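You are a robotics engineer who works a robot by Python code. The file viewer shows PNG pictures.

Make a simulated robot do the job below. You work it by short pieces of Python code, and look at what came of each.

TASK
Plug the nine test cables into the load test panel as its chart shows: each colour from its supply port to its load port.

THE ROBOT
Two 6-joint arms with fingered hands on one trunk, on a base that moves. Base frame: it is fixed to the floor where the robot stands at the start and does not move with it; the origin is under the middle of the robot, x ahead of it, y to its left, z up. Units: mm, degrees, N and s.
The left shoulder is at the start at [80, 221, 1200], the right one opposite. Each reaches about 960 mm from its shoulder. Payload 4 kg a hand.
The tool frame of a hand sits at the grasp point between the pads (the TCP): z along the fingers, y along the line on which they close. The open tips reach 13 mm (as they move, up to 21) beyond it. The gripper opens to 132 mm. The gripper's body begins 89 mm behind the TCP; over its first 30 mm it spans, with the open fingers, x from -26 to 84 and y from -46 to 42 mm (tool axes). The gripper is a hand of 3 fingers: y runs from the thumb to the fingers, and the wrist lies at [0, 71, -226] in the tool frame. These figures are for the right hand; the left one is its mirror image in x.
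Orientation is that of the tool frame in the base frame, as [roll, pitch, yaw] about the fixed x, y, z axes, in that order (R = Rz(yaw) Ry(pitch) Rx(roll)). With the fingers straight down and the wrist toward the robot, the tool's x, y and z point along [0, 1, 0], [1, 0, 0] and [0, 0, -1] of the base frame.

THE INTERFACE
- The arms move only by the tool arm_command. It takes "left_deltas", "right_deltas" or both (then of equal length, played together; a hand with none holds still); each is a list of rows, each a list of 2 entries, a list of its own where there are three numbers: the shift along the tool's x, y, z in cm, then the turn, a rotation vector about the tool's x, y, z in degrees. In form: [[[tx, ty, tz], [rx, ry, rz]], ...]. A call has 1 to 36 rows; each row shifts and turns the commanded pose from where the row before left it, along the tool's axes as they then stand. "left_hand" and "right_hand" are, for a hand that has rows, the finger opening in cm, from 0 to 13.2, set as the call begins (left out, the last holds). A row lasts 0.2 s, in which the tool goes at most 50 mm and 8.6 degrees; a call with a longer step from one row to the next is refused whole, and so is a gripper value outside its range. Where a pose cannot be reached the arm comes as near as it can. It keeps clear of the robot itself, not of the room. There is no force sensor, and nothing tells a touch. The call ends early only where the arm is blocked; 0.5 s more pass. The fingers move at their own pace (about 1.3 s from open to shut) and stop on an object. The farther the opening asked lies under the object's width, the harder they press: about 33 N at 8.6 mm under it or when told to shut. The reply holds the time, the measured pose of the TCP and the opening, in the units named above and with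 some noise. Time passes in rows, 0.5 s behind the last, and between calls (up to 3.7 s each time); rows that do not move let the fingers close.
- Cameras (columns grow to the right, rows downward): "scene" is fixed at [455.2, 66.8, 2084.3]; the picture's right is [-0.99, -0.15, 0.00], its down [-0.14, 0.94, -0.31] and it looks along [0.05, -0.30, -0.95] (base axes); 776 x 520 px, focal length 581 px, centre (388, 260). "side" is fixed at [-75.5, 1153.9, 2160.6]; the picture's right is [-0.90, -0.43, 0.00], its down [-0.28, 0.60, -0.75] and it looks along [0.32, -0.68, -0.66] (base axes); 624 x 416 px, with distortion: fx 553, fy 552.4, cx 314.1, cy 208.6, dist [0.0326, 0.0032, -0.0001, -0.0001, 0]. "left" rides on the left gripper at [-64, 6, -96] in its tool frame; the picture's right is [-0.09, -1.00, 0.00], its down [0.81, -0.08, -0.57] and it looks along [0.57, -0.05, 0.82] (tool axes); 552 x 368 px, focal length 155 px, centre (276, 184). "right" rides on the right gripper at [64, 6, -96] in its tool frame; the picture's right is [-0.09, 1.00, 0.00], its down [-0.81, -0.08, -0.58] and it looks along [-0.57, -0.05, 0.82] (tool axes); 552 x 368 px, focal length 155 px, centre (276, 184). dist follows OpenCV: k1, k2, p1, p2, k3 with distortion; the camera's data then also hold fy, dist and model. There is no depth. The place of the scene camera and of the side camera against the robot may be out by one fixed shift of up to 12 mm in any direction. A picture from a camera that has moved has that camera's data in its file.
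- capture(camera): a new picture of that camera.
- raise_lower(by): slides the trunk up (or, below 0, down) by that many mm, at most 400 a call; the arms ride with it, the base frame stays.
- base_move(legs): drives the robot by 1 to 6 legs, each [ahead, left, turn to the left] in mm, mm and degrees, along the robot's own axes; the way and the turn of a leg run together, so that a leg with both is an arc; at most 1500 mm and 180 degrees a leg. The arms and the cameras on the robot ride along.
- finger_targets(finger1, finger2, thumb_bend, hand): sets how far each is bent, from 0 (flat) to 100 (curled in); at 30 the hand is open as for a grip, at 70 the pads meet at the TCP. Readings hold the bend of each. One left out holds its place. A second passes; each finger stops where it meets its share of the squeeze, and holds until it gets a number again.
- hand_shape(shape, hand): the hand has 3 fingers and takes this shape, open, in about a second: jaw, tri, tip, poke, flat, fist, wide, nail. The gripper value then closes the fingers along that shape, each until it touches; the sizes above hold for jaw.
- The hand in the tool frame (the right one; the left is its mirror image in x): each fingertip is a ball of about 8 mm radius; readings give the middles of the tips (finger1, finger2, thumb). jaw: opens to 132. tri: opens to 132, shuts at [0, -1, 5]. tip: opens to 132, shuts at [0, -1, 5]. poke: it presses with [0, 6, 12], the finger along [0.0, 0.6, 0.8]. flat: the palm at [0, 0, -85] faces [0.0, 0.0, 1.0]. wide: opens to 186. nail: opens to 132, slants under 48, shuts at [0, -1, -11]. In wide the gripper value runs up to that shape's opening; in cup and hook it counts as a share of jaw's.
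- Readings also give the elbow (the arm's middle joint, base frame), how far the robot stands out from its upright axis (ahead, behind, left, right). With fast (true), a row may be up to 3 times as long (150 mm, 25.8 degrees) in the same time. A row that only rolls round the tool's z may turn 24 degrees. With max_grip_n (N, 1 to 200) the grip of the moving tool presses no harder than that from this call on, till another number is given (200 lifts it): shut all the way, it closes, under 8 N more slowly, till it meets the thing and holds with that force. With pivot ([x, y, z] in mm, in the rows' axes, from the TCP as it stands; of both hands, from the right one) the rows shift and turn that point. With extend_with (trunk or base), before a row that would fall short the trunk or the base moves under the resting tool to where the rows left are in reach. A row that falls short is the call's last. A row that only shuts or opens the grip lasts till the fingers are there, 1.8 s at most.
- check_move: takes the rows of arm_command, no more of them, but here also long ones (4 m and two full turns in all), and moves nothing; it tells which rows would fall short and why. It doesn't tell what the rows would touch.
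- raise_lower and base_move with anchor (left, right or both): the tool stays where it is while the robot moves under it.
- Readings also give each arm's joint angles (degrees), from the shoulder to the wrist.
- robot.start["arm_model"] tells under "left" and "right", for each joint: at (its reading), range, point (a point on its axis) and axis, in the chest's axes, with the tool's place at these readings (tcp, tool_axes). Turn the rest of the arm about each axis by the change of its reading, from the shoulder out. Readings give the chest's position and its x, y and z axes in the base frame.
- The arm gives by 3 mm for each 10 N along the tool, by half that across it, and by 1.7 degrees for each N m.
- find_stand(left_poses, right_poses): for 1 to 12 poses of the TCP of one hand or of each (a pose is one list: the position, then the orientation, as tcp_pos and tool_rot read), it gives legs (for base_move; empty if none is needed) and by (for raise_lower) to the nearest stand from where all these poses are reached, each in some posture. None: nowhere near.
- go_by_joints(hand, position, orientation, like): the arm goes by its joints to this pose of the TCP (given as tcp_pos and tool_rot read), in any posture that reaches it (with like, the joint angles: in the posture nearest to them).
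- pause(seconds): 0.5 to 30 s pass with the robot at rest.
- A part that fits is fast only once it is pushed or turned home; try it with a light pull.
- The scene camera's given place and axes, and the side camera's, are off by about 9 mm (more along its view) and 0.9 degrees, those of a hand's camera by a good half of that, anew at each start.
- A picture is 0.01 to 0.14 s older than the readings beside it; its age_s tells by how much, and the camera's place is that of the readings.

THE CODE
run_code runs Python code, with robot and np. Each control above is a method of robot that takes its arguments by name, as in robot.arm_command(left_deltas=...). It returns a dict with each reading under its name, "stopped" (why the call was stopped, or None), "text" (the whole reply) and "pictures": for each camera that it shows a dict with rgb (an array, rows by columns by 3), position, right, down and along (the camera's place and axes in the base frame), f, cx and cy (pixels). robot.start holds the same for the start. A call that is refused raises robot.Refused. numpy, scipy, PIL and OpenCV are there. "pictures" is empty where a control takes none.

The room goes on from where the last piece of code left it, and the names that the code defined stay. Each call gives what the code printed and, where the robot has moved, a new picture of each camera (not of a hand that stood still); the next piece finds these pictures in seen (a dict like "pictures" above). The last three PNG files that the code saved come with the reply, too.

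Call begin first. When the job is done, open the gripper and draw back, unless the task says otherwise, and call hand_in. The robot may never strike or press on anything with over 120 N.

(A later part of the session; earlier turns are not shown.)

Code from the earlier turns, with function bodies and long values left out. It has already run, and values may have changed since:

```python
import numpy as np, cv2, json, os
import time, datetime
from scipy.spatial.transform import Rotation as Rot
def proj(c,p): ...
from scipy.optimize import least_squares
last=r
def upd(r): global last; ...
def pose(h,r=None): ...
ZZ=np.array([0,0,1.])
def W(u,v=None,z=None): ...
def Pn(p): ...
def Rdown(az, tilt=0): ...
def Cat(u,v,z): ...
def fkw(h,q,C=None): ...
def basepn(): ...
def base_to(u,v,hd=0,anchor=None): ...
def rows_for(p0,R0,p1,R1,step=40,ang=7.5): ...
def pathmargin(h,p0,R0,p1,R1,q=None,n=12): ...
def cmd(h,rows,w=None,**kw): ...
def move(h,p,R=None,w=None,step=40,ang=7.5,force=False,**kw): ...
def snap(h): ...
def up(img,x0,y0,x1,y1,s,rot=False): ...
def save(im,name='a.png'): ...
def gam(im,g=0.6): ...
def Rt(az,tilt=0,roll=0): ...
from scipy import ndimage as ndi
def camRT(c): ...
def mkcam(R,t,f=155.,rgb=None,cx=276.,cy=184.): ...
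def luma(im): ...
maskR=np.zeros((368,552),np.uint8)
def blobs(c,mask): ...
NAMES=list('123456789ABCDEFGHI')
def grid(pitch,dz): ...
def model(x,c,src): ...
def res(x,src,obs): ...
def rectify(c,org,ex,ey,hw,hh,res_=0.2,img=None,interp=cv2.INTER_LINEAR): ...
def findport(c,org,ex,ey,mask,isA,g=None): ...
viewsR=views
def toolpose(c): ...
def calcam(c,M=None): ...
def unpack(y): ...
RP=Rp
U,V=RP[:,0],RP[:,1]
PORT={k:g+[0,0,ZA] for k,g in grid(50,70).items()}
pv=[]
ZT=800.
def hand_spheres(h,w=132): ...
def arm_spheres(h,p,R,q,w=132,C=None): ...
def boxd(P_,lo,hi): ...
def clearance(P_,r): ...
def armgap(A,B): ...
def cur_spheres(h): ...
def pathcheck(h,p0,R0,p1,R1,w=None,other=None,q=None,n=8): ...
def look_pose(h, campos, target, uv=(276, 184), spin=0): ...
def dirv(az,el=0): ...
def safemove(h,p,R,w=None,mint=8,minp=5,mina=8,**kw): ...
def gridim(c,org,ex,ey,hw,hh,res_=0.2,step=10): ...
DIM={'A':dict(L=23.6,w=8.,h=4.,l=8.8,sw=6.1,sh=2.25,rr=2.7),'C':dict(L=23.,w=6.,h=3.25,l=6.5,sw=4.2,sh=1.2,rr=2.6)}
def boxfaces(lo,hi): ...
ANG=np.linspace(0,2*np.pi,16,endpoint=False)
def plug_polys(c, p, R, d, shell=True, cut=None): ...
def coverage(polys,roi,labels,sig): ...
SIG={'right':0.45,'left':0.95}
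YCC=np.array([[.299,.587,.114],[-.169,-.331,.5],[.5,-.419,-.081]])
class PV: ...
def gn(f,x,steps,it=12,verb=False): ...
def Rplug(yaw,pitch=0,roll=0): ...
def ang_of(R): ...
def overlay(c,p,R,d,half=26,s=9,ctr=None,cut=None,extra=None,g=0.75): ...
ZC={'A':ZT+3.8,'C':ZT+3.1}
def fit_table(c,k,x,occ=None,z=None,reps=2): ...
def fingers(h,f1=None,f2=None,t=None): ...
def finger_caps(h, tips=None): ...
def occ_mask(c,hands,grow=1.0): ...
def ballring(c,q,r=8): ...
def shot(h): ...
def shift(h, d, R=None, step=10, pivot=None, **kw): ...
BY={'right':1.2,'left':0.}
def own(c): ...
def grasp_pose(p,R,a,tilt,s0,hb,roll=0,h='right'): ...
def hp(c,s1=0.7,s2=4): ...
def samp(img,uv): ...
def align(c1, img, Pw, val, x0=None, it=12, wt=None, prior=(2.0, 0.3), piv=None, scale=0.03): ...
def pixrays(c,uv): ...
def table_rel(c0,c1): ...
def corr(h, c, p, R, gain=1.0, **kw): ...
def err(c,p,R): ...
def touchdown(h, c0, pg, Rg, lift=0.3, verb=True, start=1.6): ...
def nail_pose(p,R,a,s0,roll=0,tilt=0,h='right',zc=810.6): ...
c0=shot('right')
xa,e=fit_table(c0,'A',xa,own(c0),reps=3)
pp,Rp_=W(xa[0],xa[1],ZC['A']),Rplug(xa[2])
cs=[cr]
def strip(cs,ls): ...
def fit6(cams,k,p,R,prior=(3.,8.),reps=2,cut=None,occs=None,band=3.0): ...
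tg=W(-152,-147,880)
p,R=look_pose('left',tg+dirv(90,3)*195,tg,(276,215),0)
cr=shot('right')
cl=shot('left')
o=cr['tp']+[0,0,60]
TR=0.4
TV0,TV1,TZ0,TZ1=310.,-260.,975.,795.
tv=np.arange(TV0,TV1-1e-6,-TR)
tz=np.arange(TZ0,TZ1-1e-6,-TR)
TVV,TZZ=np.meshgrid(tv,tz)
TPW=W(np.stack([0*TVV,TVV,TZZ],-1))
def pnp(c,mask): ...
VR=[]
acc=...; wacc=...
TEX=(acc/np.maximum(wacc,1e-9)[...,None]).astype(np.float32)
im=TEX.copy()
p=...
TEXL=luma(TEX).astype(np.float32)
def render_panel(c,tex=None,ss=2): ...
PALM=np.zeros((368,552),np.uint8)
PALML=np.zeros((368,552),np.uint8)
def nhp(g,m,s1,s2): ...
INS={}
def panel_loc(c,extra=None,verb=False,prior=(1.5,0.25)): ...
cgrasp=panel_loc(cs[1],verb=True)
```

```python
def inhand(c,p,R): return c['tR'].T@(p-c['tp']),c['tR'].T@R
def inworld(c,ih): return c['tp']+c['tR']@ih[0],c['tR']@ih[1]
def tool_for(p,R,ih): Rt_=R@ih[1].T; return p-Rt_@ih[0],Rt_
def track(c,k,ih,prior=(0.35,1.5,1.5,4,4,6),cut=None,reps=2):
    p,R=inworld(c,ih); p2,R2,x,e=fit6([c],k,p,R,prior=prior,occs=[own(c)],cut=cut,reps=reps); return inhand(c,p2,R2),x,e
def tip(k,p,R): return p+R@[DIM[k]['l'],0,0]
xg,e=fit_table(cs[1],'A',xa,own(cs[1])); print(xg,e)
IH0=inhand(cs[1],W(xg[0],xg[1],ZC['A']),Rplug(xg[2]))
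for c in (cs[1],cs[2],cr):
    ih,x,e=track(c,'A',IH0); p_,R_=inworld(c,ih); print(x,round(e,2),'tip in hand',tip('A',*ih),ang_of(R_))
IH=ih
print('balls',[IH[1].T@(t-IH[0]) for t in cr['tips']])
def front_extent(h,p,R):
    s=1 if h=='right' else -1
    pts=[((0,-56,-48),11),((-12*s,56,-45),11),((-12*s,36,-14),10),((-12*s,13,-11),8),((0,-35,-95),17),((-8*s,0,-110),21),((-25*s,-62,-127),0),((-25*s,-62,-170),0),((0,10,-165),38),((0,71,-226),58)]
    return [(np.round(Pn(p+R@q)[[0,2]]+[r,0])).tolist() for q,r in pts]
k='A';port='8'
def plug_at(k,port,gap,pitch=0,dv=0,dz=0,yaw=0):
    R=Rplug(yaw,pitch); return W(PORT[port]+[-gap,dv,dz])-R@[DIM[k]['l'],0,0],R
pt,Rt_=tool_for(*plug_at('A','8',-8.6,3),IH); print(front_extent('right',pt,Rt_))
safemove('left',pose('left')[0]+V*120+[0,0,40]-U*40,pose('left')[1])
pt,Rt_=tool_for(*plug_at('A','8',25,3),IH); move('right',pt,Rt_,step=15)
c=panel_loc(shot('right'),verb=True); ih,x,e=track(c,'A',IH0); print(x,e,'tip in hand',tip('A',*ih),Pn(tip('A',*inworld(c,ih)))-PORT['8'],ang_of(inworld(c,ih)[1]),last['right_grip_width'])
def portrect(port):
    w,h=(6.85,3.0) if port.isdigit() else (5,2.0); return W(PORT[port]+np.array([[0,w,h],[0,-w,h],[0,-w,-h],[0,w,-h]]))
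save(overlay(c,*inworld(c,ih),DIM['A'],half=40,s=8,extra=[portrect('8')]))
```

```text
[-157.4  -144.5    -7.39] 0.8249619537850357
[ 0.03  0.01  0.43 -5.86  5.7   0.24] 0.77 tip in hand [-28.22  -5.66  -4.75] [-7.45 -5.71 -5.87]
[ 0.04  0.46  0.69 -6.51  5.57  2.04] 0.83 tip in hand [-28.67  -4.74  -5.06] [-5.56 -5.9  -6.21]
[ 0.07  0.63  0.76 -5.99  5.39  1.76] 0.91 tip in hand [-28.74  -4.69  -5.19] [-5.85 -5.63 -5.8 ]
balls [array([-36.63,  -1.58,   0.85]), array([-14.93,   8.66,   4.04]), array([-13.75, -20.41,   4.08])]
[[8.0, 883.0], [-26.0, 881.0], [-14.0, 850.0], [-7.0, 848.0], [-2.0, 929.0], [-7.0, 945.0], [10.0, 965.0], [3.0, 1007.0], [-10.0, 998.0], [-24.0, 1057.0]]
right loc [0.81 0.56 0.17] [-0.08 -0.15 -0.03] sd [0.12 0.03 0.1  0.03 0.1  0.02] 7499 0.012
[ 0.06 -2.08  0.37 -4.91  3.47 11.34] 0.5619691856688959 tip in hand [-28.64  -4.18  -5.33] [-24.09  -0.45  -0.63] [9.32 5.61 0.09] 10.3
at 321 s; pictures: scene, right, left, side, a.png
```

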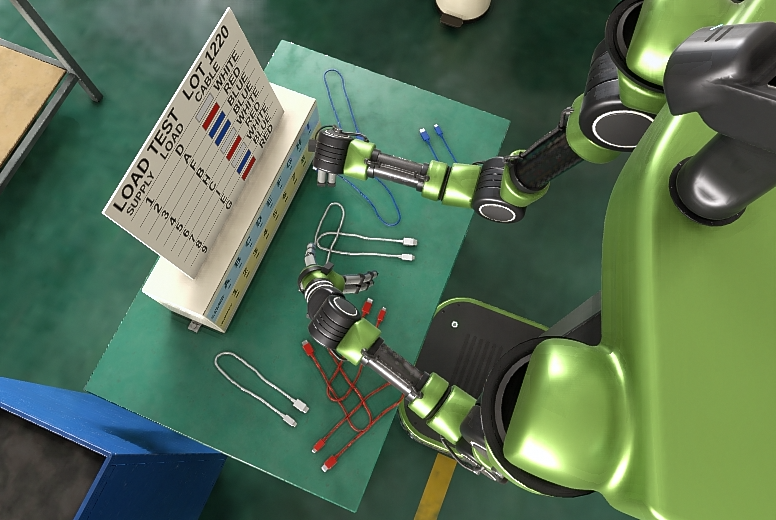

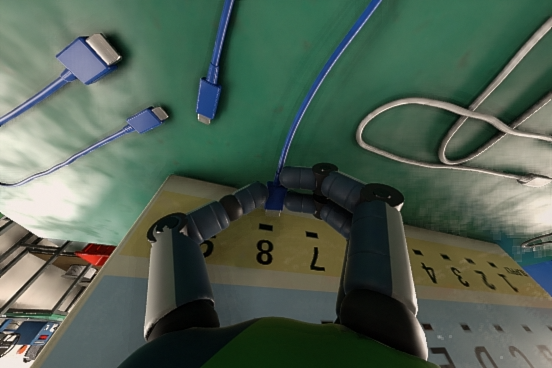

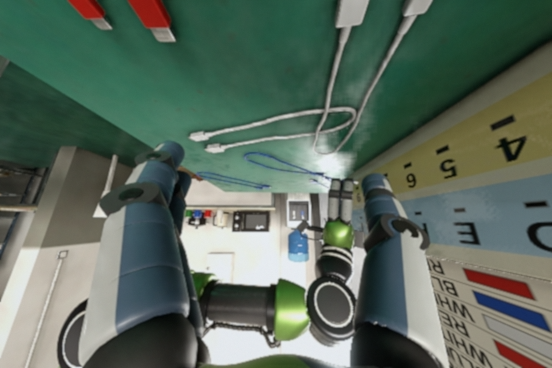

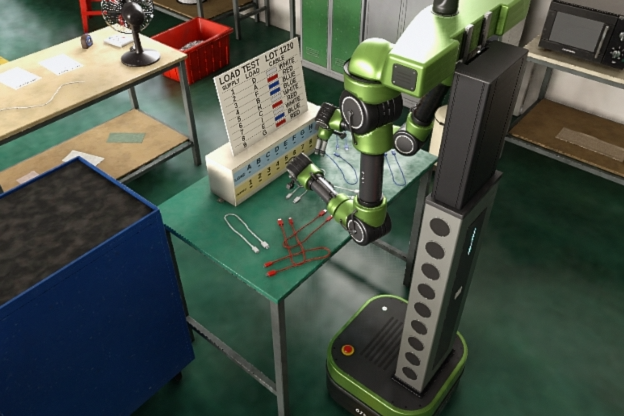

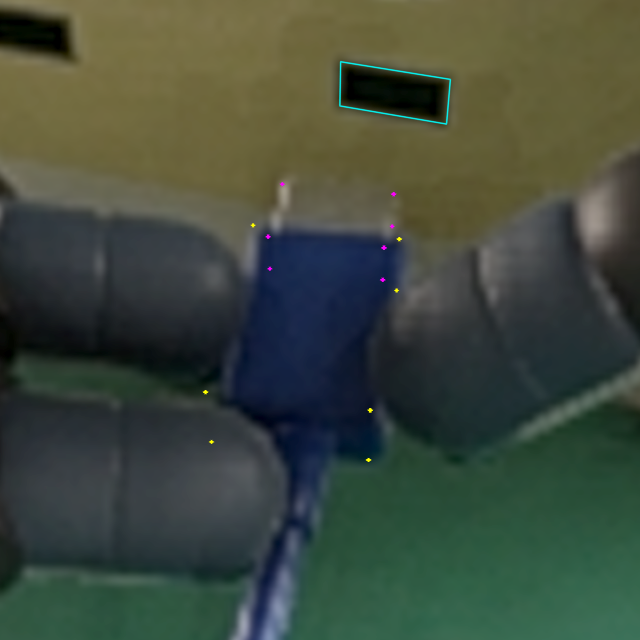

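```python
def prism(s0,s1,w,h,c):
    y=np.array([w-c,-(w-c),-w,-w,-(w-c),w-c,w,w]); z=np.array([h,h,h-c,-(h-c),-h,-h,-(h-c),h-c]); F=[]
    for i in range(8):
        j=(i+1)%8; q=np.array([[s0,y[i],z[i]],[s1,y[i],z[i]],[s1,y[j],z[j]],[s0,y[j],z[j]]]); F.append((q,np.array([0,z[j]-z[i],y[i]-y[j]])))
    F.append((np.c_[np.full(8,s0),y,z],np.array([-1.,0,0]))); F.append((np.c_[np.full(8,s1),y,z],np.array([1.,0,0]))); return F
def plug_polys(c,p,R,d,shell=True,cut=None):
    cam=R.T@(c['position']-p)
    def part(F,l0):
        vis=[(l0+i,q) for i,(q,n) in enumerate(F) if (cam-q[0])@n>0]
        if not vis: return []
        uv=proj(c,p+np.vstack([q for _,q in vis])@R.T); o=np.cumsum([0]+[len(q) for _,q in vis]); return [(l,uv[o[i]:o[i+1]]) for i,(l,_) in enumerate(vis)]
    body=part(prism(-d['L'],0,d['w'],d['h'],d['c']),1); l=d['l'] if cut is None else cut
    sh=part(prism(0,l,d['sw'],d['sh'],d['sc']),11) if l>0.05 else []
    q=np.vstack([np.c_[np.full(16,s),r*np.cos(ANG),r*np.sin(ANG)] for s,r in[(-d['L'],d['rr']+.3),(-d['L']-10,d['rr']-.4)]])
    uv=proj(c,p+q@R.T); rel=[(21,uv[cv2.convexHull(uv.astype(np.float32),returnPoints=False)[:,0]])]
    if cam[0]<-d['L']: return sh+body+rel
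    if cam[0]>0: return rel+body+sh
    return rel+sh+body
def finger_caps(h,tips=None):
    tips=np.array(last[h+'_fingertips'] if tips is None else tips,float); out=[]
    for i,t in enumerate(tips):
        sg=-1 if i==2 else 1; x=np.round(t[0]/12)*12; y=t[1]*sg; nail=t[2]<-6 and y<40; t=np.array([x,t[1]+BY[h],t[2]])
        if nail: dip=t+([0,23,-1] if i<2 else [0,-19,-13]); pip=np.array([x,sg*(y+41),-42.])
        else:
            dip=t+[0,sg*np.interp(y,[15,75,93],[16 if i<2 else 12,3,-4]),-np.interp(y,[15,75],[16 if i<2 else 19,22])]
            pip=np.array([x,sg*np.interp(y,[15,75,93],[43,66,72]),np.interp(y,[15,75,93],[-42,-46,-50])])
        out+=[(t,dip,8.0),(dip,pip,10.5),(pip,np.array([x,sg*30,-95.]),12.5)]
    return out
def finger_depth(c,hand,uv):
    h,p,R,tips=hand; d=pixrays(c,uv); d/=np.linalg.norm(d,axis=1)[:,None]; D=np.full(len(uv),np.inf)
    for a,b,r in finger_caps(h,tips):
        for t in np.linspace(0,1,8):
            q=p+R@(a+(b-a)*t)-c['position']; m=d@q; e=r*r-(q@q-m*m); D=np.where((e>0)&(m>0),np.minimum(D,m-np.sqrt(np.maximum(e,0))),D)
    return D,d
class PV:
    def __init__(s,c,p,R,d,occ=None,band=3.0,cut=None,hand=None):
        s.c=c; s.cut=cut; pl=plug_polys(c,p,R,d,cut=cut); al=np.vstack([u for _,u in pl]); m=int(band+4)
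        s.roi=(max(0,int(al[:,0].min())-m),max(0,int(al[:,1].min())-m),min(552,int(al[:,0].max())+m+1),min(368,int(al[:,1].max())+m+1))
        s.labels=list(range(1,22)); s.sig=SIG[c['hand']]; x0,y0,x1,y1=s.roi; yy,xx=np.mgrid[y0:y1,x0:x1]
        cv=coverage(pl,s.roi,s.labels,0); tot=cv.sum(-1); near=ndi.distance_transform_edt(tot<0.3)<=band
        e=proj(c,p+R@[-d['L']-9,0,0]); f=proj(c,p+R@[-d['L']-4,0,0])
        near&=~((((xx-e[0])*(e-f)[0]+(yy-e[1])*(e-f)[1])>0)&(cv[...,:-1].sum(-1)<0.1))
        if hand is None and 'tips' in c: hand=(c['hand'],c['tp'],c['tR'],c['tips'])
        if hand is not None:
            D,dr=finger_depth(c,hand,np.c_[xx.ravel(),yy.ravel()].astype(float)); n=R[:,2]
            if abs(n@(p-c['position']))>0.3*np.linalg.norm(p-c['position']): front=D<((p+n*d['h']-c['position'])@n)/(dr@n)+0.3
            else: front=D<np.linalg.norm(p-c['position'])
            front=front.reshape(xx.shape)&(ndi.distance_transform_edt(tot<0.3)<=0.1)
            near&=~(ndi.distance_transform_edt(~front)<=1.5) if front.any() else True
        elif occ is not None: near&=occ[y0:y1,x0:x1]==0
        s.m=near; s.I=(c['rgb'][y0:y1,x0:x1].astype(float)@YCC.T)[near]; s.sc=np.clip(np.median(s.I[:,0])/14,4,9)
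        px=np.c_[xx[near],yy[near]].astype(float); gx,gy=np.meshgrid(np.arange(x0,x1+5,5.5),np.arange(y0,y1+5,5.5)); G=np.c_[gx.ravel(),gy.ravel()]
        B=np.exp(-((px[:,None]-G[None])**2).sum(-1)/(2*3.8**2)); B=B[:,(B*(1-tot[near])[:,None]).sum(0)>3]; s.B=np.c_[np.ones(len(px)),B]
        X=(px-px.mean(0))/15; s.X=np.c_[X,X**2,X[:,0]*X[:,1]]
    def res(s,p,R,d,c=None,full=False):
        pl=plug_polys(c or s.c,p,R,d,cut=s.cut); labs=sorted({l for l,_ in pl}); out=[]; cv0=coverage(pl,s.roi,labs,0); mod=[]
        body=np.array([l<=10 or l==21 for l in labs])
        for sg,ch,wt in [(s.sig,[0],1.),(np.hypot(s.sig,0.8),[1,2],2.)]:
            cv=cv2.GaussianBlur(cv0,(0,0),sg).reshape(cv0.shape)[s.m]; b=cv[:,body].sum(1,keepdims=True); sh=cv[:,~body].sum(1,keepdims=True)
            A=np.c_[b,sh,(1-b-sh)*s.B,cv,b*s.X]; nb=s.B.shape[1]
            rg=np.r_[1e-4,1e-4,1e-4,np.full(nb-1,0.03),np.full(len(labs),0.1 if ch==[0] else 1.5),np.full(5,1.)]
            co=np.linalg.solve(A.T@A+np.diag(rg),A.T@s.I[:,ch]); mod.append(A@co); out.append(((A@co-s.I[:,ch])*wt).ravel())
        if full: return np.hstack(mod)
        r=np.concatenate(out)/s.sc; return np.sign(r)*np.sqrt(2*(np.sqrt(1+r*r)-1))
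def overlay(c,p,R,d,half=26,s=9,ctr=None,cut=None,extra=None,g=0.7):
    ctr=proj(c,p+R@[-8,0,0]) if ctr is None else ctr; x0,y0=int(ctr[0])-half,int(ctr[1])-half
    M=np.array([[s,0,-(x0-.5)*s-.5],[0,s,-(y0-.5)*s-.5]],float); im=cv2.warpAffine(c['rgb'],M,(2*half*s,2*half*s),flags=cv2.INTER_CUBIC)
    im=np.ascontiguousarray(gam(im,g).astype(np.uint8)); T=lambda uv:np.round((np.asarray(uv)@M[:,:2].T+M[:,2])*16).astype(np.int32)
    if d is not None:
        pl=plug_polys(c,p,R,d,cut=cut)
        for lo,hi,col in [(1,10,(255,255,0)),(11,20,(255,0,255))]:
            q=[uv for l,uv in pl if lo<=l<=hi]
            if q:
                hl=cv2.convexHull(T(np.vstack(q)))[:,0]
                for a_,b_ in zip(hl,np.roll(hl,1,0)):
                    n=max(1,int(np.linalg.norm(a_-b_)/16/14))
                    for t in np.arange(n)/n: cv2.circle(im,tuple(int(v) for v in a_+(b_-a_)*t),14,col,-1,cv2.LINE_AA,4)
    for pts in (extra or []): cv2.polylines(im,[T(proj(c,pts))],True,(0,255,255),1,cv2.LINE_AA,4)
    return im[::-1,::-1]
DIM['A'].update(w=7.8,h=3.8,c=0.9,sc=0.6); DIM['C'].update(w=5.95,h=3.15,c=0.9,sc=0.8)
t0=time.time()
for k,x0 in [('A',(-158.2,-144.3,-3.3)),('C',(-160.8,-182.6,-4.2))]:
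    d=dict(DIM[k]); per=[fit_table(c,k,x0,maskR,reps=1)[0] for c in pv]; print(np.array(per).ravel())
    keys=['L','w','h','l','sw','sh','c']
    vs=[PV(c,W(x[0],x[1],ZT+d['h']),Rplug(x[2]),d,maskR) for c,x in zip(pv,per)]
    def f(z):
        dd=dict(d); dd.update(zip(keys,z[:7]))
        return np.concatenate([v_.res(W(z[8+2*i],z[9+2*i],ZT+dd['h']),Rplug(z[7]),dd) for i,v_ in enumerate(vs)])
    z,r,H=gn(f,[d[q] for q in keys]+[per[0][2]]+[t for x in per for t in x[:2]],[.2]*7+[.7]+[.2]*8); print(keys,z,np.std(r))
for c_ in (cs[0],cs[1]):
    for y0 in (-6,0,6): print(fit_table(c_,'A',(xa[0],xa[1],y0)))
print(time.time()-t0)
```

```text
[-158.06 -144.21   -3.22 -158.01 -144.58   -3.4  -158.57 -144.09   -3.37 -159.09 -145.45   -3.14]
['L', 'w', 'h', 'l', 'sw', 'sh', 'c'] [  22.39    7.51    4.07    7.82    6.13    1.74    0.48   -3.06 -158.17 -144.3  -158.73 -144.47 -159.74 -144.01 -159.26 -145.52] 0.803356024602518
[-160.67 -182.47   -2.79 -160.75 -182.84   -4.6  -161.36 -182.21   -4.63 -161.77 -183.09   -4.14]
['L', 'w', 'h', 'l', 'sw', 'sh', 'c'] [  22.71    5.68    2.81    6.06    4.27    2.09    0.44   -3.12 -160.63 -182.53 -160.53 -182.69 -161.05 -182.   -161.68 -183.16] 0.8398412908091487
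(array([-158.37, -146.18,   -1.05]), np.float64(0.7221160162793878))
(array([-158.37, -146.18,   -1.02]), np.float64(0.7227032225023492))
(array([-158.36, -146.18,   -1.04]), np.float64(0.7226782526195362))
(array([-158.2 , -145.58,    2.05]), np.float64(0.8567709331344388))
(array([-158.21, -145.53,    1.57]), np.float64(0.8556833417531009))
(array([-158.19, -145.87,    4.75]), np.float64(0.8340778630613856))
22.711217403411865
at 321 s; pictures: none, as the robot has not moved
```

```python
DIM['A'].update(L=23.3,w=7.8,h=3.8,c=0.8,l=8.6,sw=6.1,sh=2.25); DIM['C'].update(L=23.1,w=5.9,h=3.1,c=0.8,l=6.5,sw=4.25,sh=1.3)
IH0=inhand(cs[1],W(-158.2,-145.7,ZC['A']),Rplug(3))
cN=c if 'dx' in c and abs(Pn(c['tp'])[0])<80 else None
cN=panel_loc(shot('right'))
ims=[]
for c in (cs[1],cs[2],cr,cN):
    ih,x,e=track(c,'A',IH0); p_,R_=inworld(c,ih); print(x,round(e,2),'tip in hand',tip('A',*ih),ang_of(R_))
    ims.append(overlay(c,p_,R_,DIM['A'],half=25,s=10))
print('balls',[ih[1].T@(t+[0,1.2,0]-ih[0]) for t in cr['tips']])
save(np.vstack([np.hstack(ims[:2]),np.hstack(ims[2:])]))
```

```text
[ 0.14 -0.5   0.27  0.7   3.69  2.12] 0.82 tip in hand [-27.82  -4.97  -5.27] [ 5.15 -3.67  0.77]
[ 0.46  0.25  0.33 -1.86  2.07  2.53] 0.96 tip in hand [-28.38  -4.24  -5.87] [ 5.59 -2.29 -1.55]
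[ 0.31  0.24  0.81 -2.14  3.93  2.66] 1.01 tip in hand [-28.2   -4.17  -5.75] [ 5.65 -4.11 -1.9 ]
[ 0.24  0.31  0.6  -3.8   2.62  2.2 ] 0.73 tip in hand [-28.14  -4.26  -5.95] [10.55  7.02  0.64]
balls [array([-35.55,   7.81,   2.97]), array([-12.16,  13.87,   4.51]), array([-16.39, -14.9 ,   5.34])]
at 322 s; pictures: a.png
```

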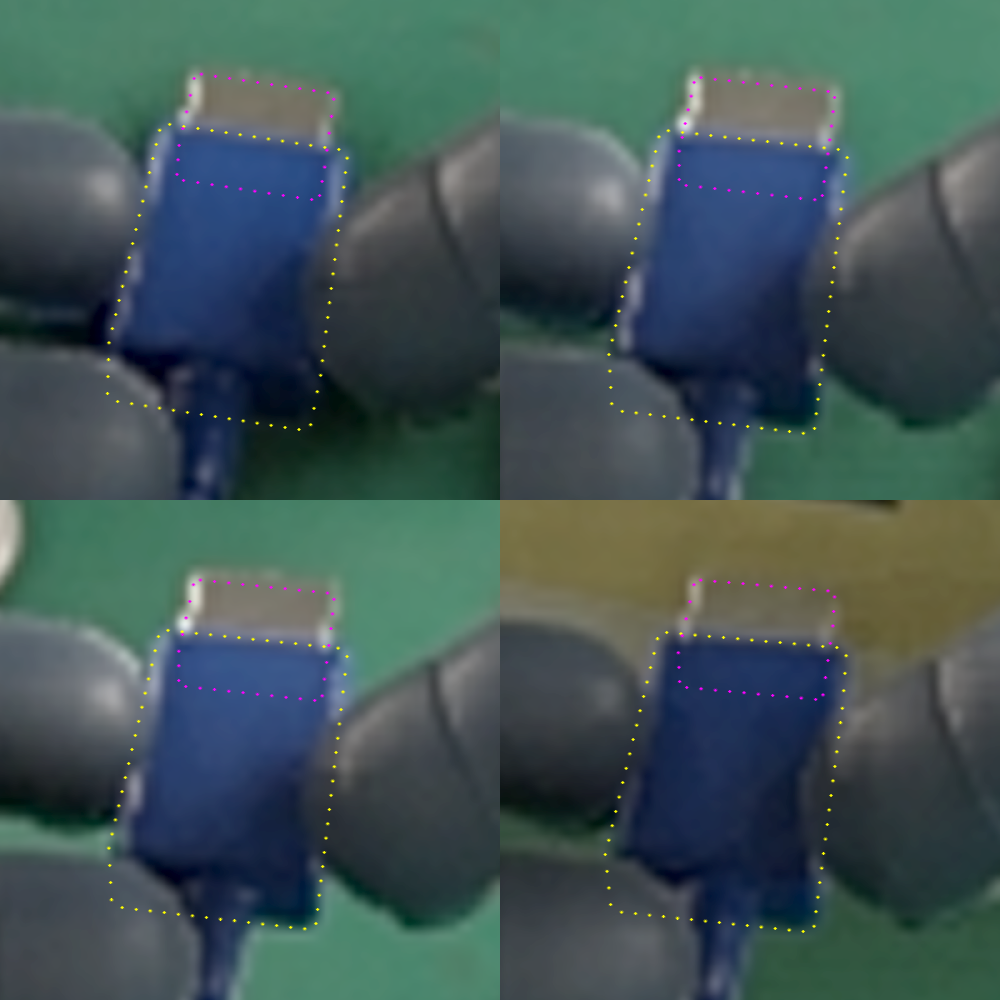

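```python
def compose(ih,x):
    p,R=ih; dR=Rot.from_rotvec(np.radians(x[3:])).as_matrix(); return p+R@x[:3]+R@[-10,0,0]-R@dR@[-10,0,0],R@dR
G=dict(k='A',ih0=IH0); _,xg,_=track(cs[1],'A',IH0); G['bias']=xg*np.array([1,0,1,1,1,0]); print(G['bias'])
def held(c,cut=None,verb=True):
    ih,x,e=track(c,G['k'],G['ih0'],cut=cut); G['fit']=ih; x=x-G['bias']; G['x']=x; G['ih']=compose(G['ih0'],x)
    if verb: print('  in hand',x,round(e,2),'w',last['right_grip_width'])
    return G['ih']
def rel(c,port,ih=None):
    p,R=inworld(c,ih or G['ih']); return np.r_[Pn(tip(G['k'],p,R))-PORT[port],ang_of(R)]
held(cN)
pt,Rt_=tool_for(*plug_at('A','8',-8.6,3),G['ih']); print(front_extent('right',pt,Rt_))
def servo(port,gap,pitch=0,dv=0,dz=0,n=4,tol=0.25,c=None,retrack=False,yaw=0):
    c=c or panel_loc(shot('right'))
    for i in range(n):
        pt,Rt_=tool_for(*plug_at(G['k'],port,gap,pitch,dv,dz,yaw),G['ih']); e=rel(c,port)-[-gap,dv,dz,yaw,pitch,0]
        if np.abs(e[1:3]).max()<tol and abs(e[0])<0.7 and np.abs(e[3:]).max()<0.8: break
        if np.abs(e[3:]).max()<0.6: shift('right',-RP@e[:3]*(0.85 if np.abs(e[:3]).max()<2 else 1)); upd(robot.pause(seconds=0.5))
        else: corr('right',c,pt,Rt_)
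        c=panel_loc(shot('right'))
        if retrack: held(c)
        print('  servo',rel(c,port))
    return c
c=servo('8',15,3,n=2,c=cN); held(c); c=servo('8',5,3,c=c); held(c); print(rel(c,'8'))
save(overlay(c,*inworld(c,G['fit']),DIM['A'],half=30,s=10,extra=[portrect('8')]))
```

```text
[ 0.14 -0.    0.27  0.7   3.69  0.  ]
  in hand [ 0.1   0.31  0.34 -4.5  -1.07  2.2 ] 0.73 w 10.3
[[3.0, 883.0], [-11.0, 884.0], [-7.0, 852.0], [-3.0, 849.0], [2.0, 931.0], [6.0, 947.0], [15.0, 963.0], [13.0, 1006.0], [11.0, 1002.0], [14.0, 1065.0]]
  servo [-15.7   -0.58   0.67  -0.08   3.09  -0.18]
  servo [-14.95   0.25  -0.21   0.03   3.01  -0.31]
  in hand [ 0.    0.21  0.39 -5.24 -1.38  2.3 ] 0.63 w 10.3
  servo [-5.88 -0.64 -0.4   0.    3.17  0.14]
  servo [-4.54  0.07 -0.11  0.01  3.14  0.13]
  in hand [ 0.    0.19  0.39 -5.62 -4.58  1.91] 0.69 w 10.3
[-4.63 -0.12  0.91 -0.52  6.3  -0.27]
at 326 s; pictures: scene, right, side, a.png
```

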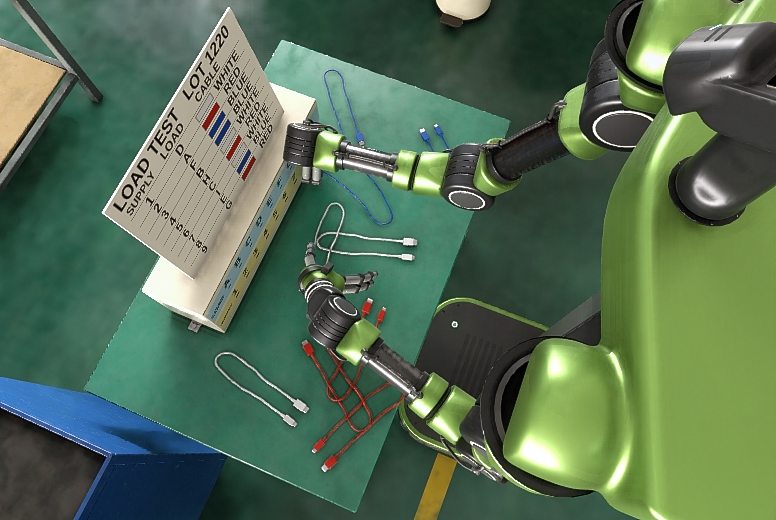

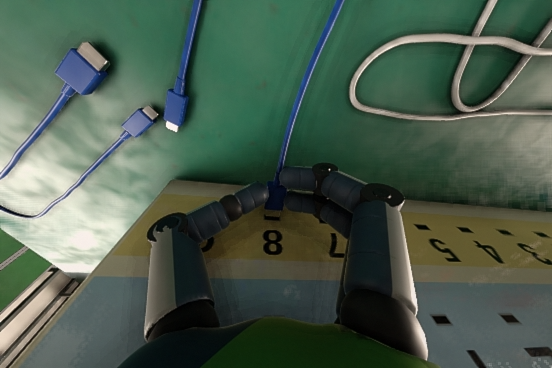

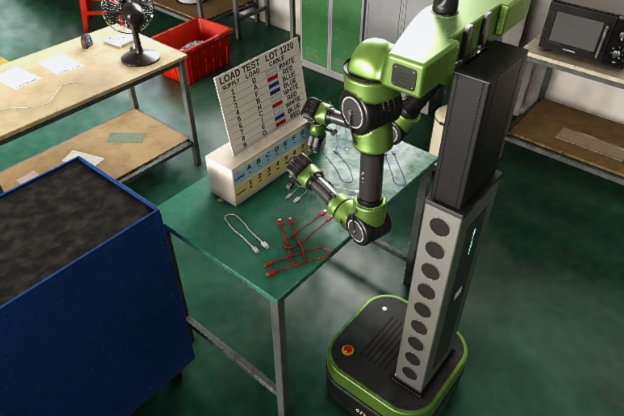

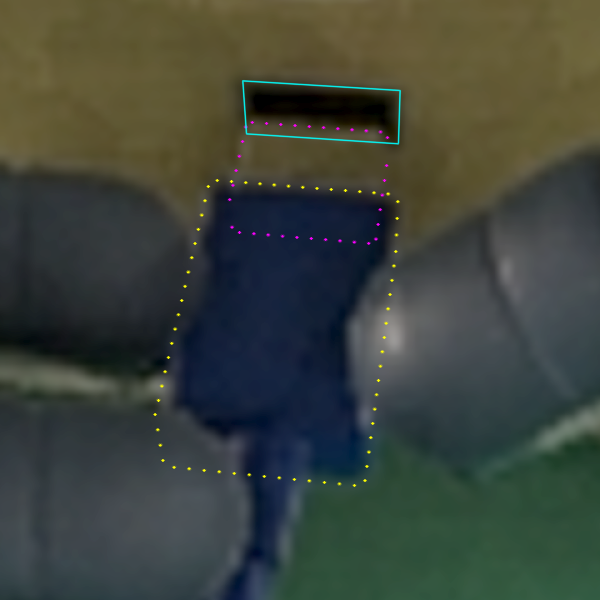

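```python
shift('right',-U*10)
cl317=cl; cr317=cr
tg=W(-20,-170,950)
for cp in [(-115,110,985),(-125,90,985)]:
    p,R=look_pose('left',W(*cp),tg,(310,200),0); print(Pn(p),pathcheck('left',*pose('left'),p,R))
safemove('left',p,R)
cl=panel_loc(shot('left'),verb=True); cr=panel_loc(shot('right'))
print(ang_of(cr['tR']@Rdown(180).T@RP),Pn(cr['tp']))
save(np.hstack([overlay(cl,pp,Rp_,None,half=70,s=5,ctr=(305,200)),overlay(cl317,pp,Rp_,None,half=70,s=5,ctr=(265,255))]))
```

```text
[-103.      1.75  957.82] ({'joint': 5, 'table': 84, 'panel': 20, 'arm': 75}, array([ -20.51,    4.28,    0.  ,   99.43,   17.98,  -50.03, -147.16]))
[-106.94  -17.23  957.14] ({'joint': 6, 'table': 84, 'panel': 24, 'arm': 61}, array([ -24.35,    3.99,    0.  ,   99.84,   10.26,  -48.71, -138.32]))
left loc [-0.17  0.53  0.49] [0.04 0.1  0.12] sd [0.08 0.07 0.05 0.02 0.04 0.03] 13536 0.019
[13.45  2.6   2.49] [ -42.58 -152.04  836.62]
at 328 s; pictures: scene, right, left, side, a.png
```

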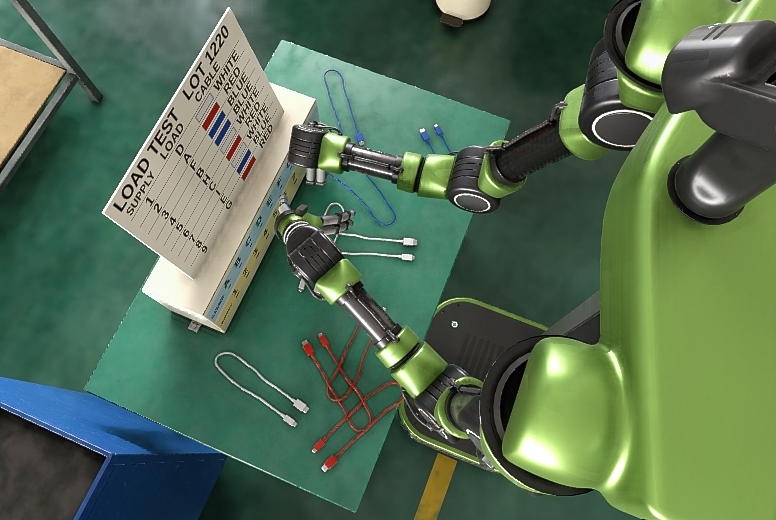

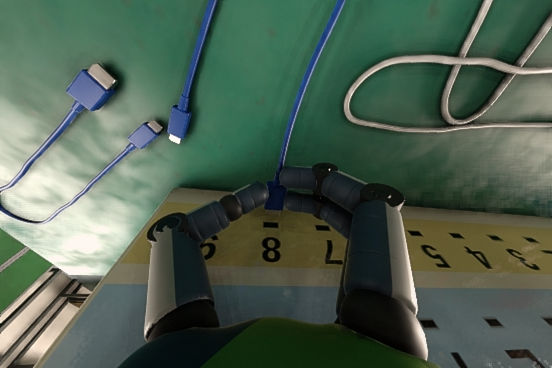

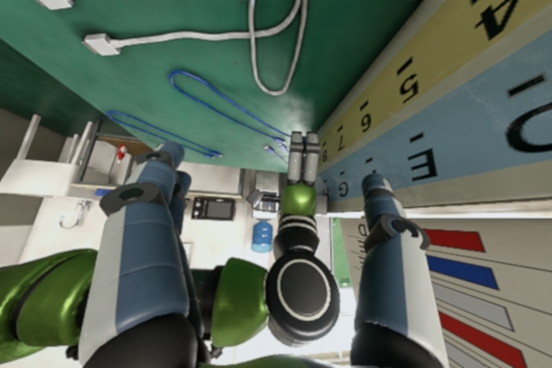

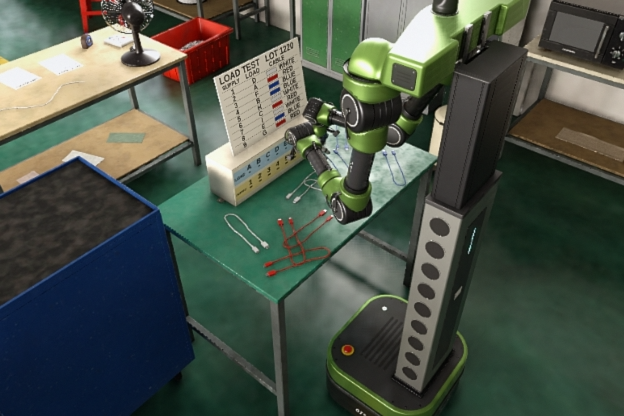

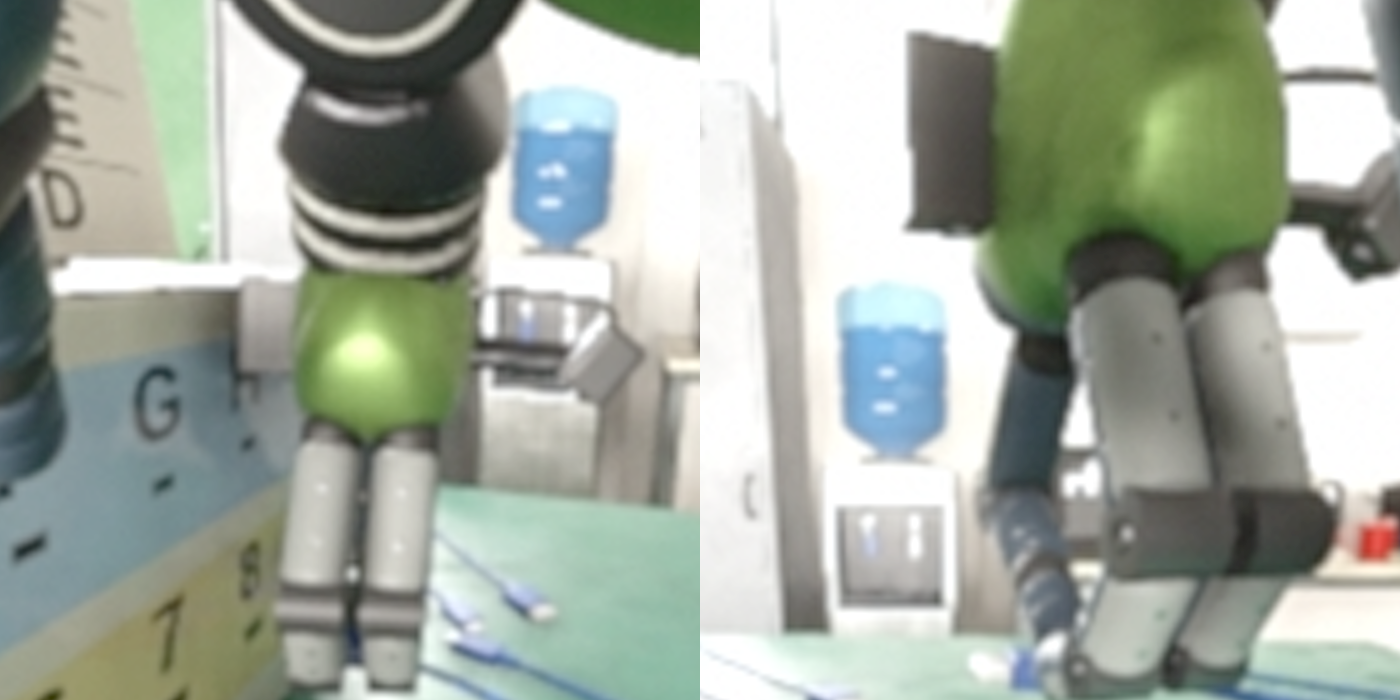

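```python
safemove('left',pose('left')[0]+V*60-U*50,pose('left')[1])
c=panel_loc(shot('right')); held(c)
c=servo('8',2,3,c=c,tol=0.2)
def front_px(c):
    # where the plug body's front edge is in the picture, against the tracked pose (mm along the picture's up)
    p,R=inworld(c,G['fit']); d=DIM[G['k']]
    im,X,Y,_=rectify(c,p+R@[0,0,d['h']],R[:,1],R[:,0],d['w']*0.6,5,0.1,img=c['rgb'].astype(np.float32),interp=cv2.INTER_CUBIC)
    pr=im.mean(1); ref=pr[5:25].mean(0); dist=np.linalg.norm(pr/pr.sum(1,keepdims=True)-ref/ref.sum(),axis=1)*3+np.abs(np.log(pr.sum(1)/ref.sum()))
    g=np.gradient(dist); g[:20]=0; g[80:]=0; i=g.argmax(); w=np.clip(g[max(i-10,0):i+11]-0.3*g[i],0,None); return float((w*Y[max(i-10,0):i+11,0]).sum()/w.sum())
f0=front_px(c); print(f0); pics=[c]
for i in range(5):
    shift('right',U*1.0); c=panel_loc(shot('right')); pics.append(c); f=front_px(c); print(i,rel(c,'8'),round(f-f0,2),last['right_grip_width'])
    if abs(f-f0)>0.7: break
save(np.hstack([overlay(q,*inworld(q,G['fit']),None,half=24,s=8,extra=[portrect('8')]) for q in (pics[0],pics[len(pics)//2],pics[-1])]))
```

```text
in hand [ 0.01  0.19  0.29 -5.98 -2.37  2.18] 0.66 w 10.3
  servo [-2.24 -0.11  0.06 -0.18  2.81  0.06]
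-0.10128036935720088
0 [-1.65  0.01  0.14 -0.16  2.78  0.08] 0.04 10.3
1 [-1.53 -0.12  0.35 -0.17  2.8   0.06] -0.16 10.4
2 [-0.2  -0.02  0.3  -0.17  2.77  0.06] -0.59 10.4
3 [ 0.91  0.14  0.28 -0.2   2.78  0.05] -1.05 10.3
at 332 s; pictures: scene, right, left, side, a.png
```

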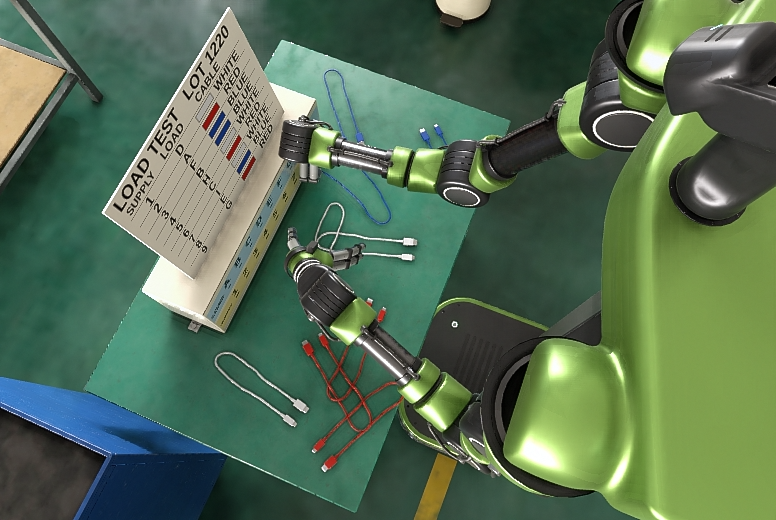

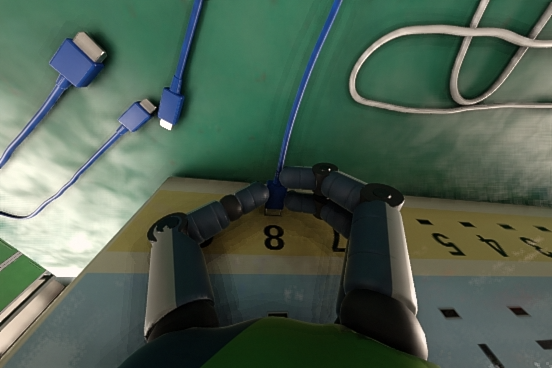

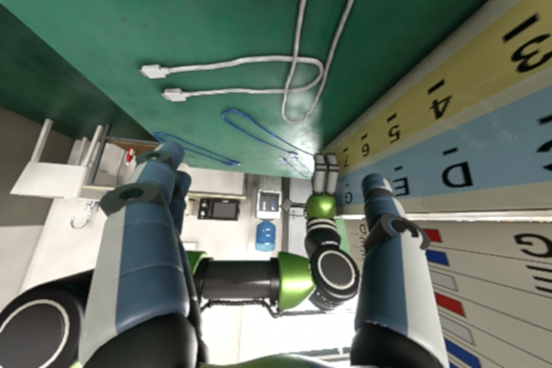

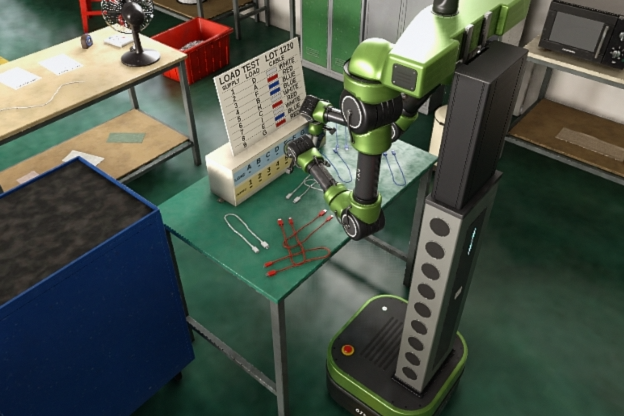

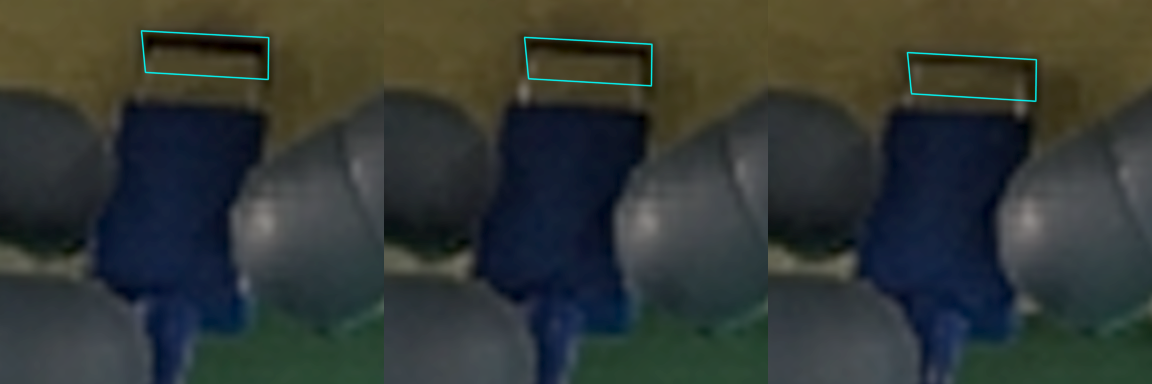

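```python
shift('right',-ZZ*0.9+U*0.5); c=panel_loc(shot('right')); print(rel(c,'8'),front_px(c)-f0); pics=[c]; f1=front_px(c)
for i in range(6):
    shift('right',U*1.0); c=panel_loc(shot('right')); pics.append(c); f=front_px(c); print(i,rel(c,'8'),round(f-f0,2),last['right_grip_width'])
    if abs(f-f1)>1.0: break
save(np.hstack([overlay(q,*inworld(q,G['fit']),None,half=24,s=8,extra=[portrect('8')]) for q in (pics[0],pics[len(pics)//2],pics[-1])]))
```

```text
[ 1.46  0.16 -0.45 -0.22  2.88  0.06] -0.9932519253106591
0 [ 1.5   0.11 -0.56 -0.26  2.93  0.06] -0.96 10.4
1 [ 1.91  0.18 -0.6  -0.27  2.92  0.06] -1.18 10.4
2 [ 2.55 -0.04 -0.55 -0.31  3.14  0.04] -2.14 10.1
at 334 s; pictures: scene, side, a.png
```

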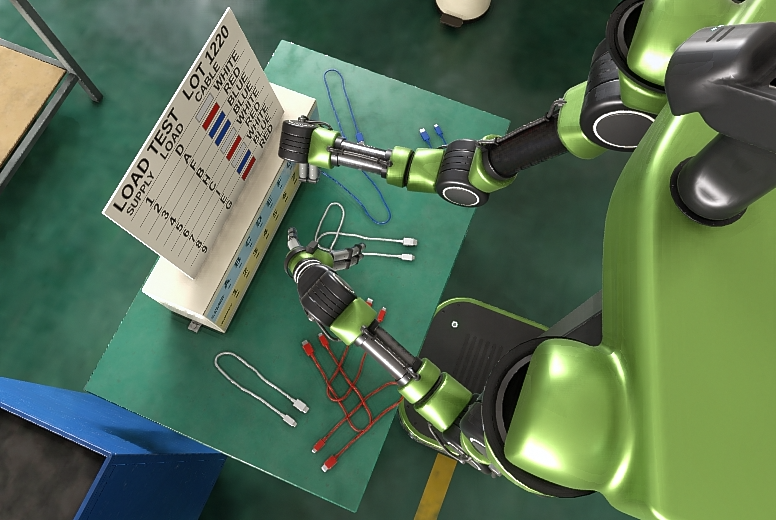

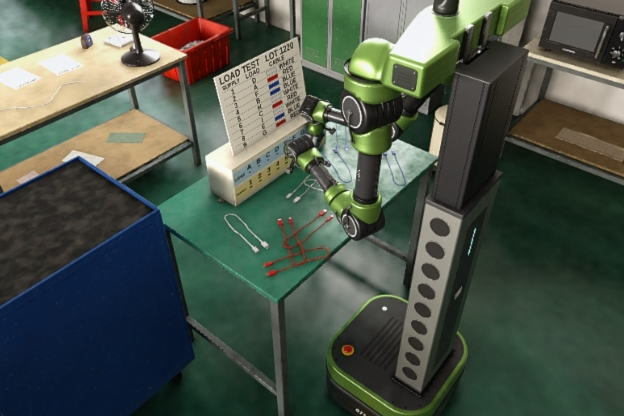

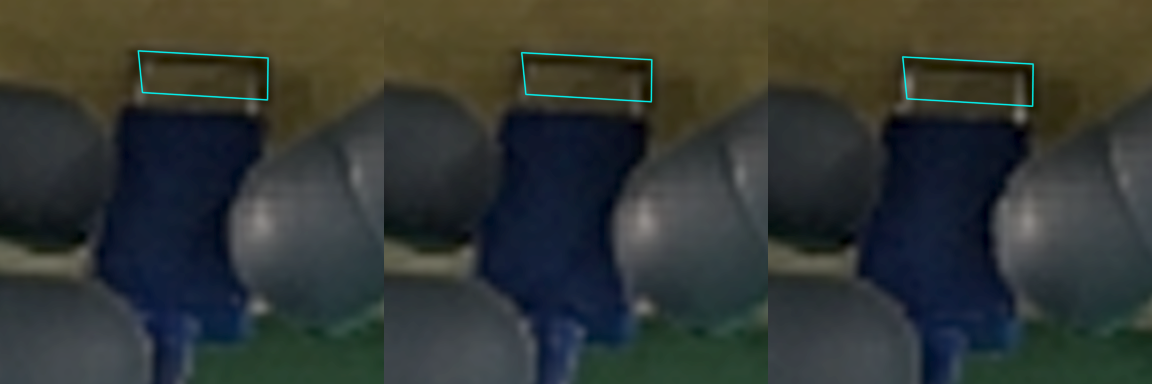

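```python
shift('right',-U*2.2); c=panel_loc(shot('right')); print(rel(c,'8'),front_px(c)-f0)
def faceview(c,port,hw=12,hh=11,res_=0.06,dz=-3):
    im=rectify(c,W(PORT[port]+[0,0,dz]),-V,-ZZ,hw,hh,res_,interp=cv2.INTER_CUBIC)[0].astype(float); im=gam(im*min(3.,150/np.percentile(im,90)),0.8); im=np.ascontiguousarray(im.astype(np.uint8))
    T=lambda v,z:(int(round((hw-v)/res_)),int(round((hh+dz-z)/res_))); d=DIM['A' if port.isdigit() else 'C']
    for sv in(-1,1):
        for sz in(-1,1): cv2.circle(im,T(sv*d['sw'],sz*d['sh']),2,(255,0,255),-1)
    for z in np.arange(-10,7): cv2.line(im,T(hw-(1 if z else 2),z),T(hw,z),(255,255,0),1)
    return im
def faceprof(c,port):
    w=4 if port.isdigit() else 2.5
    im,X,Y,_=rectify(c,W(PORT[port]),-V,-ZZ,w,8,0.25,img=luma(c['rgb']).astype(np.float32),interp=cv2.INTER_CUBIC); return -Y[:,0],im.mean(1)
for q in (pics[0],pics[-1],c):
    z,pr=faceprof(q,'8'); print(np.round(pr[8:64:2]).astype(int))
print(z[8:64:2])
save(np.hstack([faceview(q,'8') for q in (pics[0],pics[-1],c)]))
```

```text
[ 2.94 -0.08 -0.41 -0.31  3.33  0.02] -2.652900293252813
[44 43 44 45 43 38 27 15 14 22 31 34 34 33 32 30 30 30 29 28 27 25 20 13  7  5  6  7]
[40 41 42 42 41 37 29 16 10 15 25 30 28 27 27 27 27 27 26 26 25 23 19 13  8  5  6  7]
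[38 39 39 39 39 35 25 14 10 14 20 23 24 24 24 24 24 24 23 23 23 23 21 17 12  7  4  4]
[ 6.   5.5  5.   4.5  4.   3.5  3.   2.5  2.   1.5  1.   0.5 -0.  -0.5 -1.  -1.5 -2.  -2.5 -3.  -3.5 -4.  -4.5 -5.  -5.5 -6.  -6.5 -7.  -7.5]
at 334 s; pictures: scene, side, a.png
```

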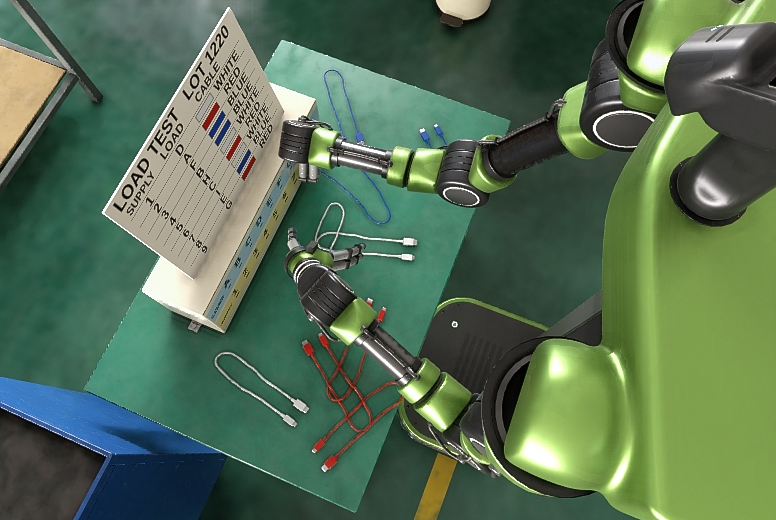

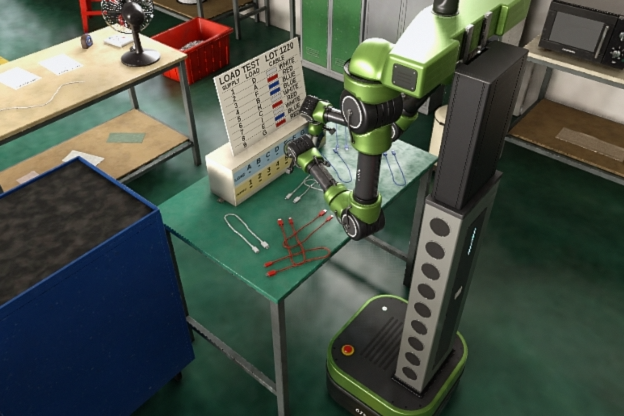

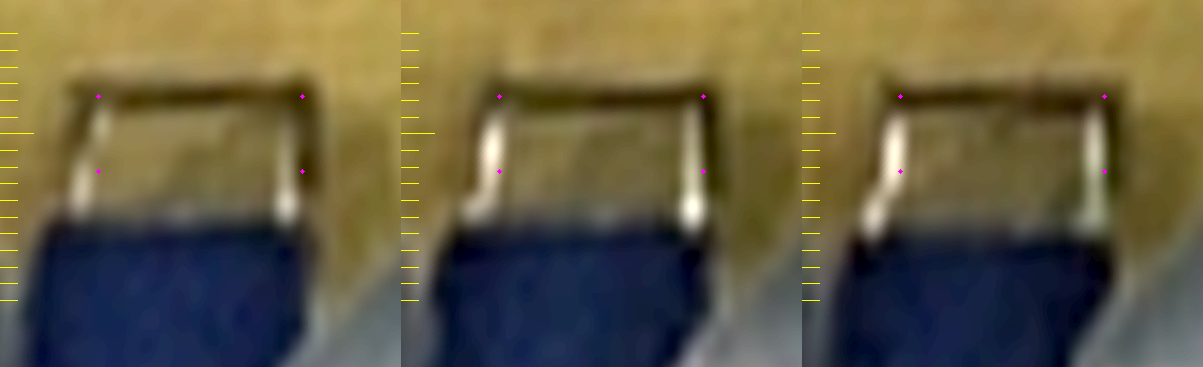

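```python
def front_pt(c,ih):
    # the middle of the body's front top edge as a ray from the camera
    G_=G['fit']; G['fit']=ih; f=front_px(c); G['fit']=G_; p,R=inworld(c,ih); return p+R@[f,0,DIM[G['k']]['h']]
def on_ray_u(c,q,u):
    a,b=Pn(c['position']),Pn(q); return a+(b-a)*(u-a[0])/(b[0]-a[0])
for q in pics+[c]:
    e=on_ray_u(q,front_pt(q,G['fit']),-8.6); print(e-PORT['8']-[0,0,3.8],rel(q,'8')[:3])
shift('right',-U*4); upd(robot.pause(seconds=1)); c=panel_loc(shot('right')); print(rel(c,'8'),front_px(c)-f0)
held(c); print(rel(c,'8'))
save(np.hstack([overlay(c,*inworld(c,G['fit']),DIM['A'],half=25,s=10,extra=[portrect('8')]),cv2.resize(faceview(c,'8'),(546,500))]))
```

```text
[-8.6   0.04 -0.65] [ 1.46  0.16 -0.45]
[-8.6  -0.01 -0.7 ] [ 1.5   0.11 -0.56]
[-8.6   0.02 -0.55] [ 1.91  0.18 -0.6 ]
[-8.6  -0.13 -0.86] [ 2.55 -0.04 -0.55]
[-8.6  -0.15 -0.88] [ 2.94 -0.08 -0.41]
[ 0.03 -0.2  -0.38 -0.14  2.84  0.07] -2.519084605861396
  in hand [-0.24  0.39 -1.91 -3.03 -6.25  1.74] 0.72 w 9.2
[-0.3  -0.01 -1.3  -0.94  6.72  2.99]
at 336 s; pictures: scene, right, side, a.png
```

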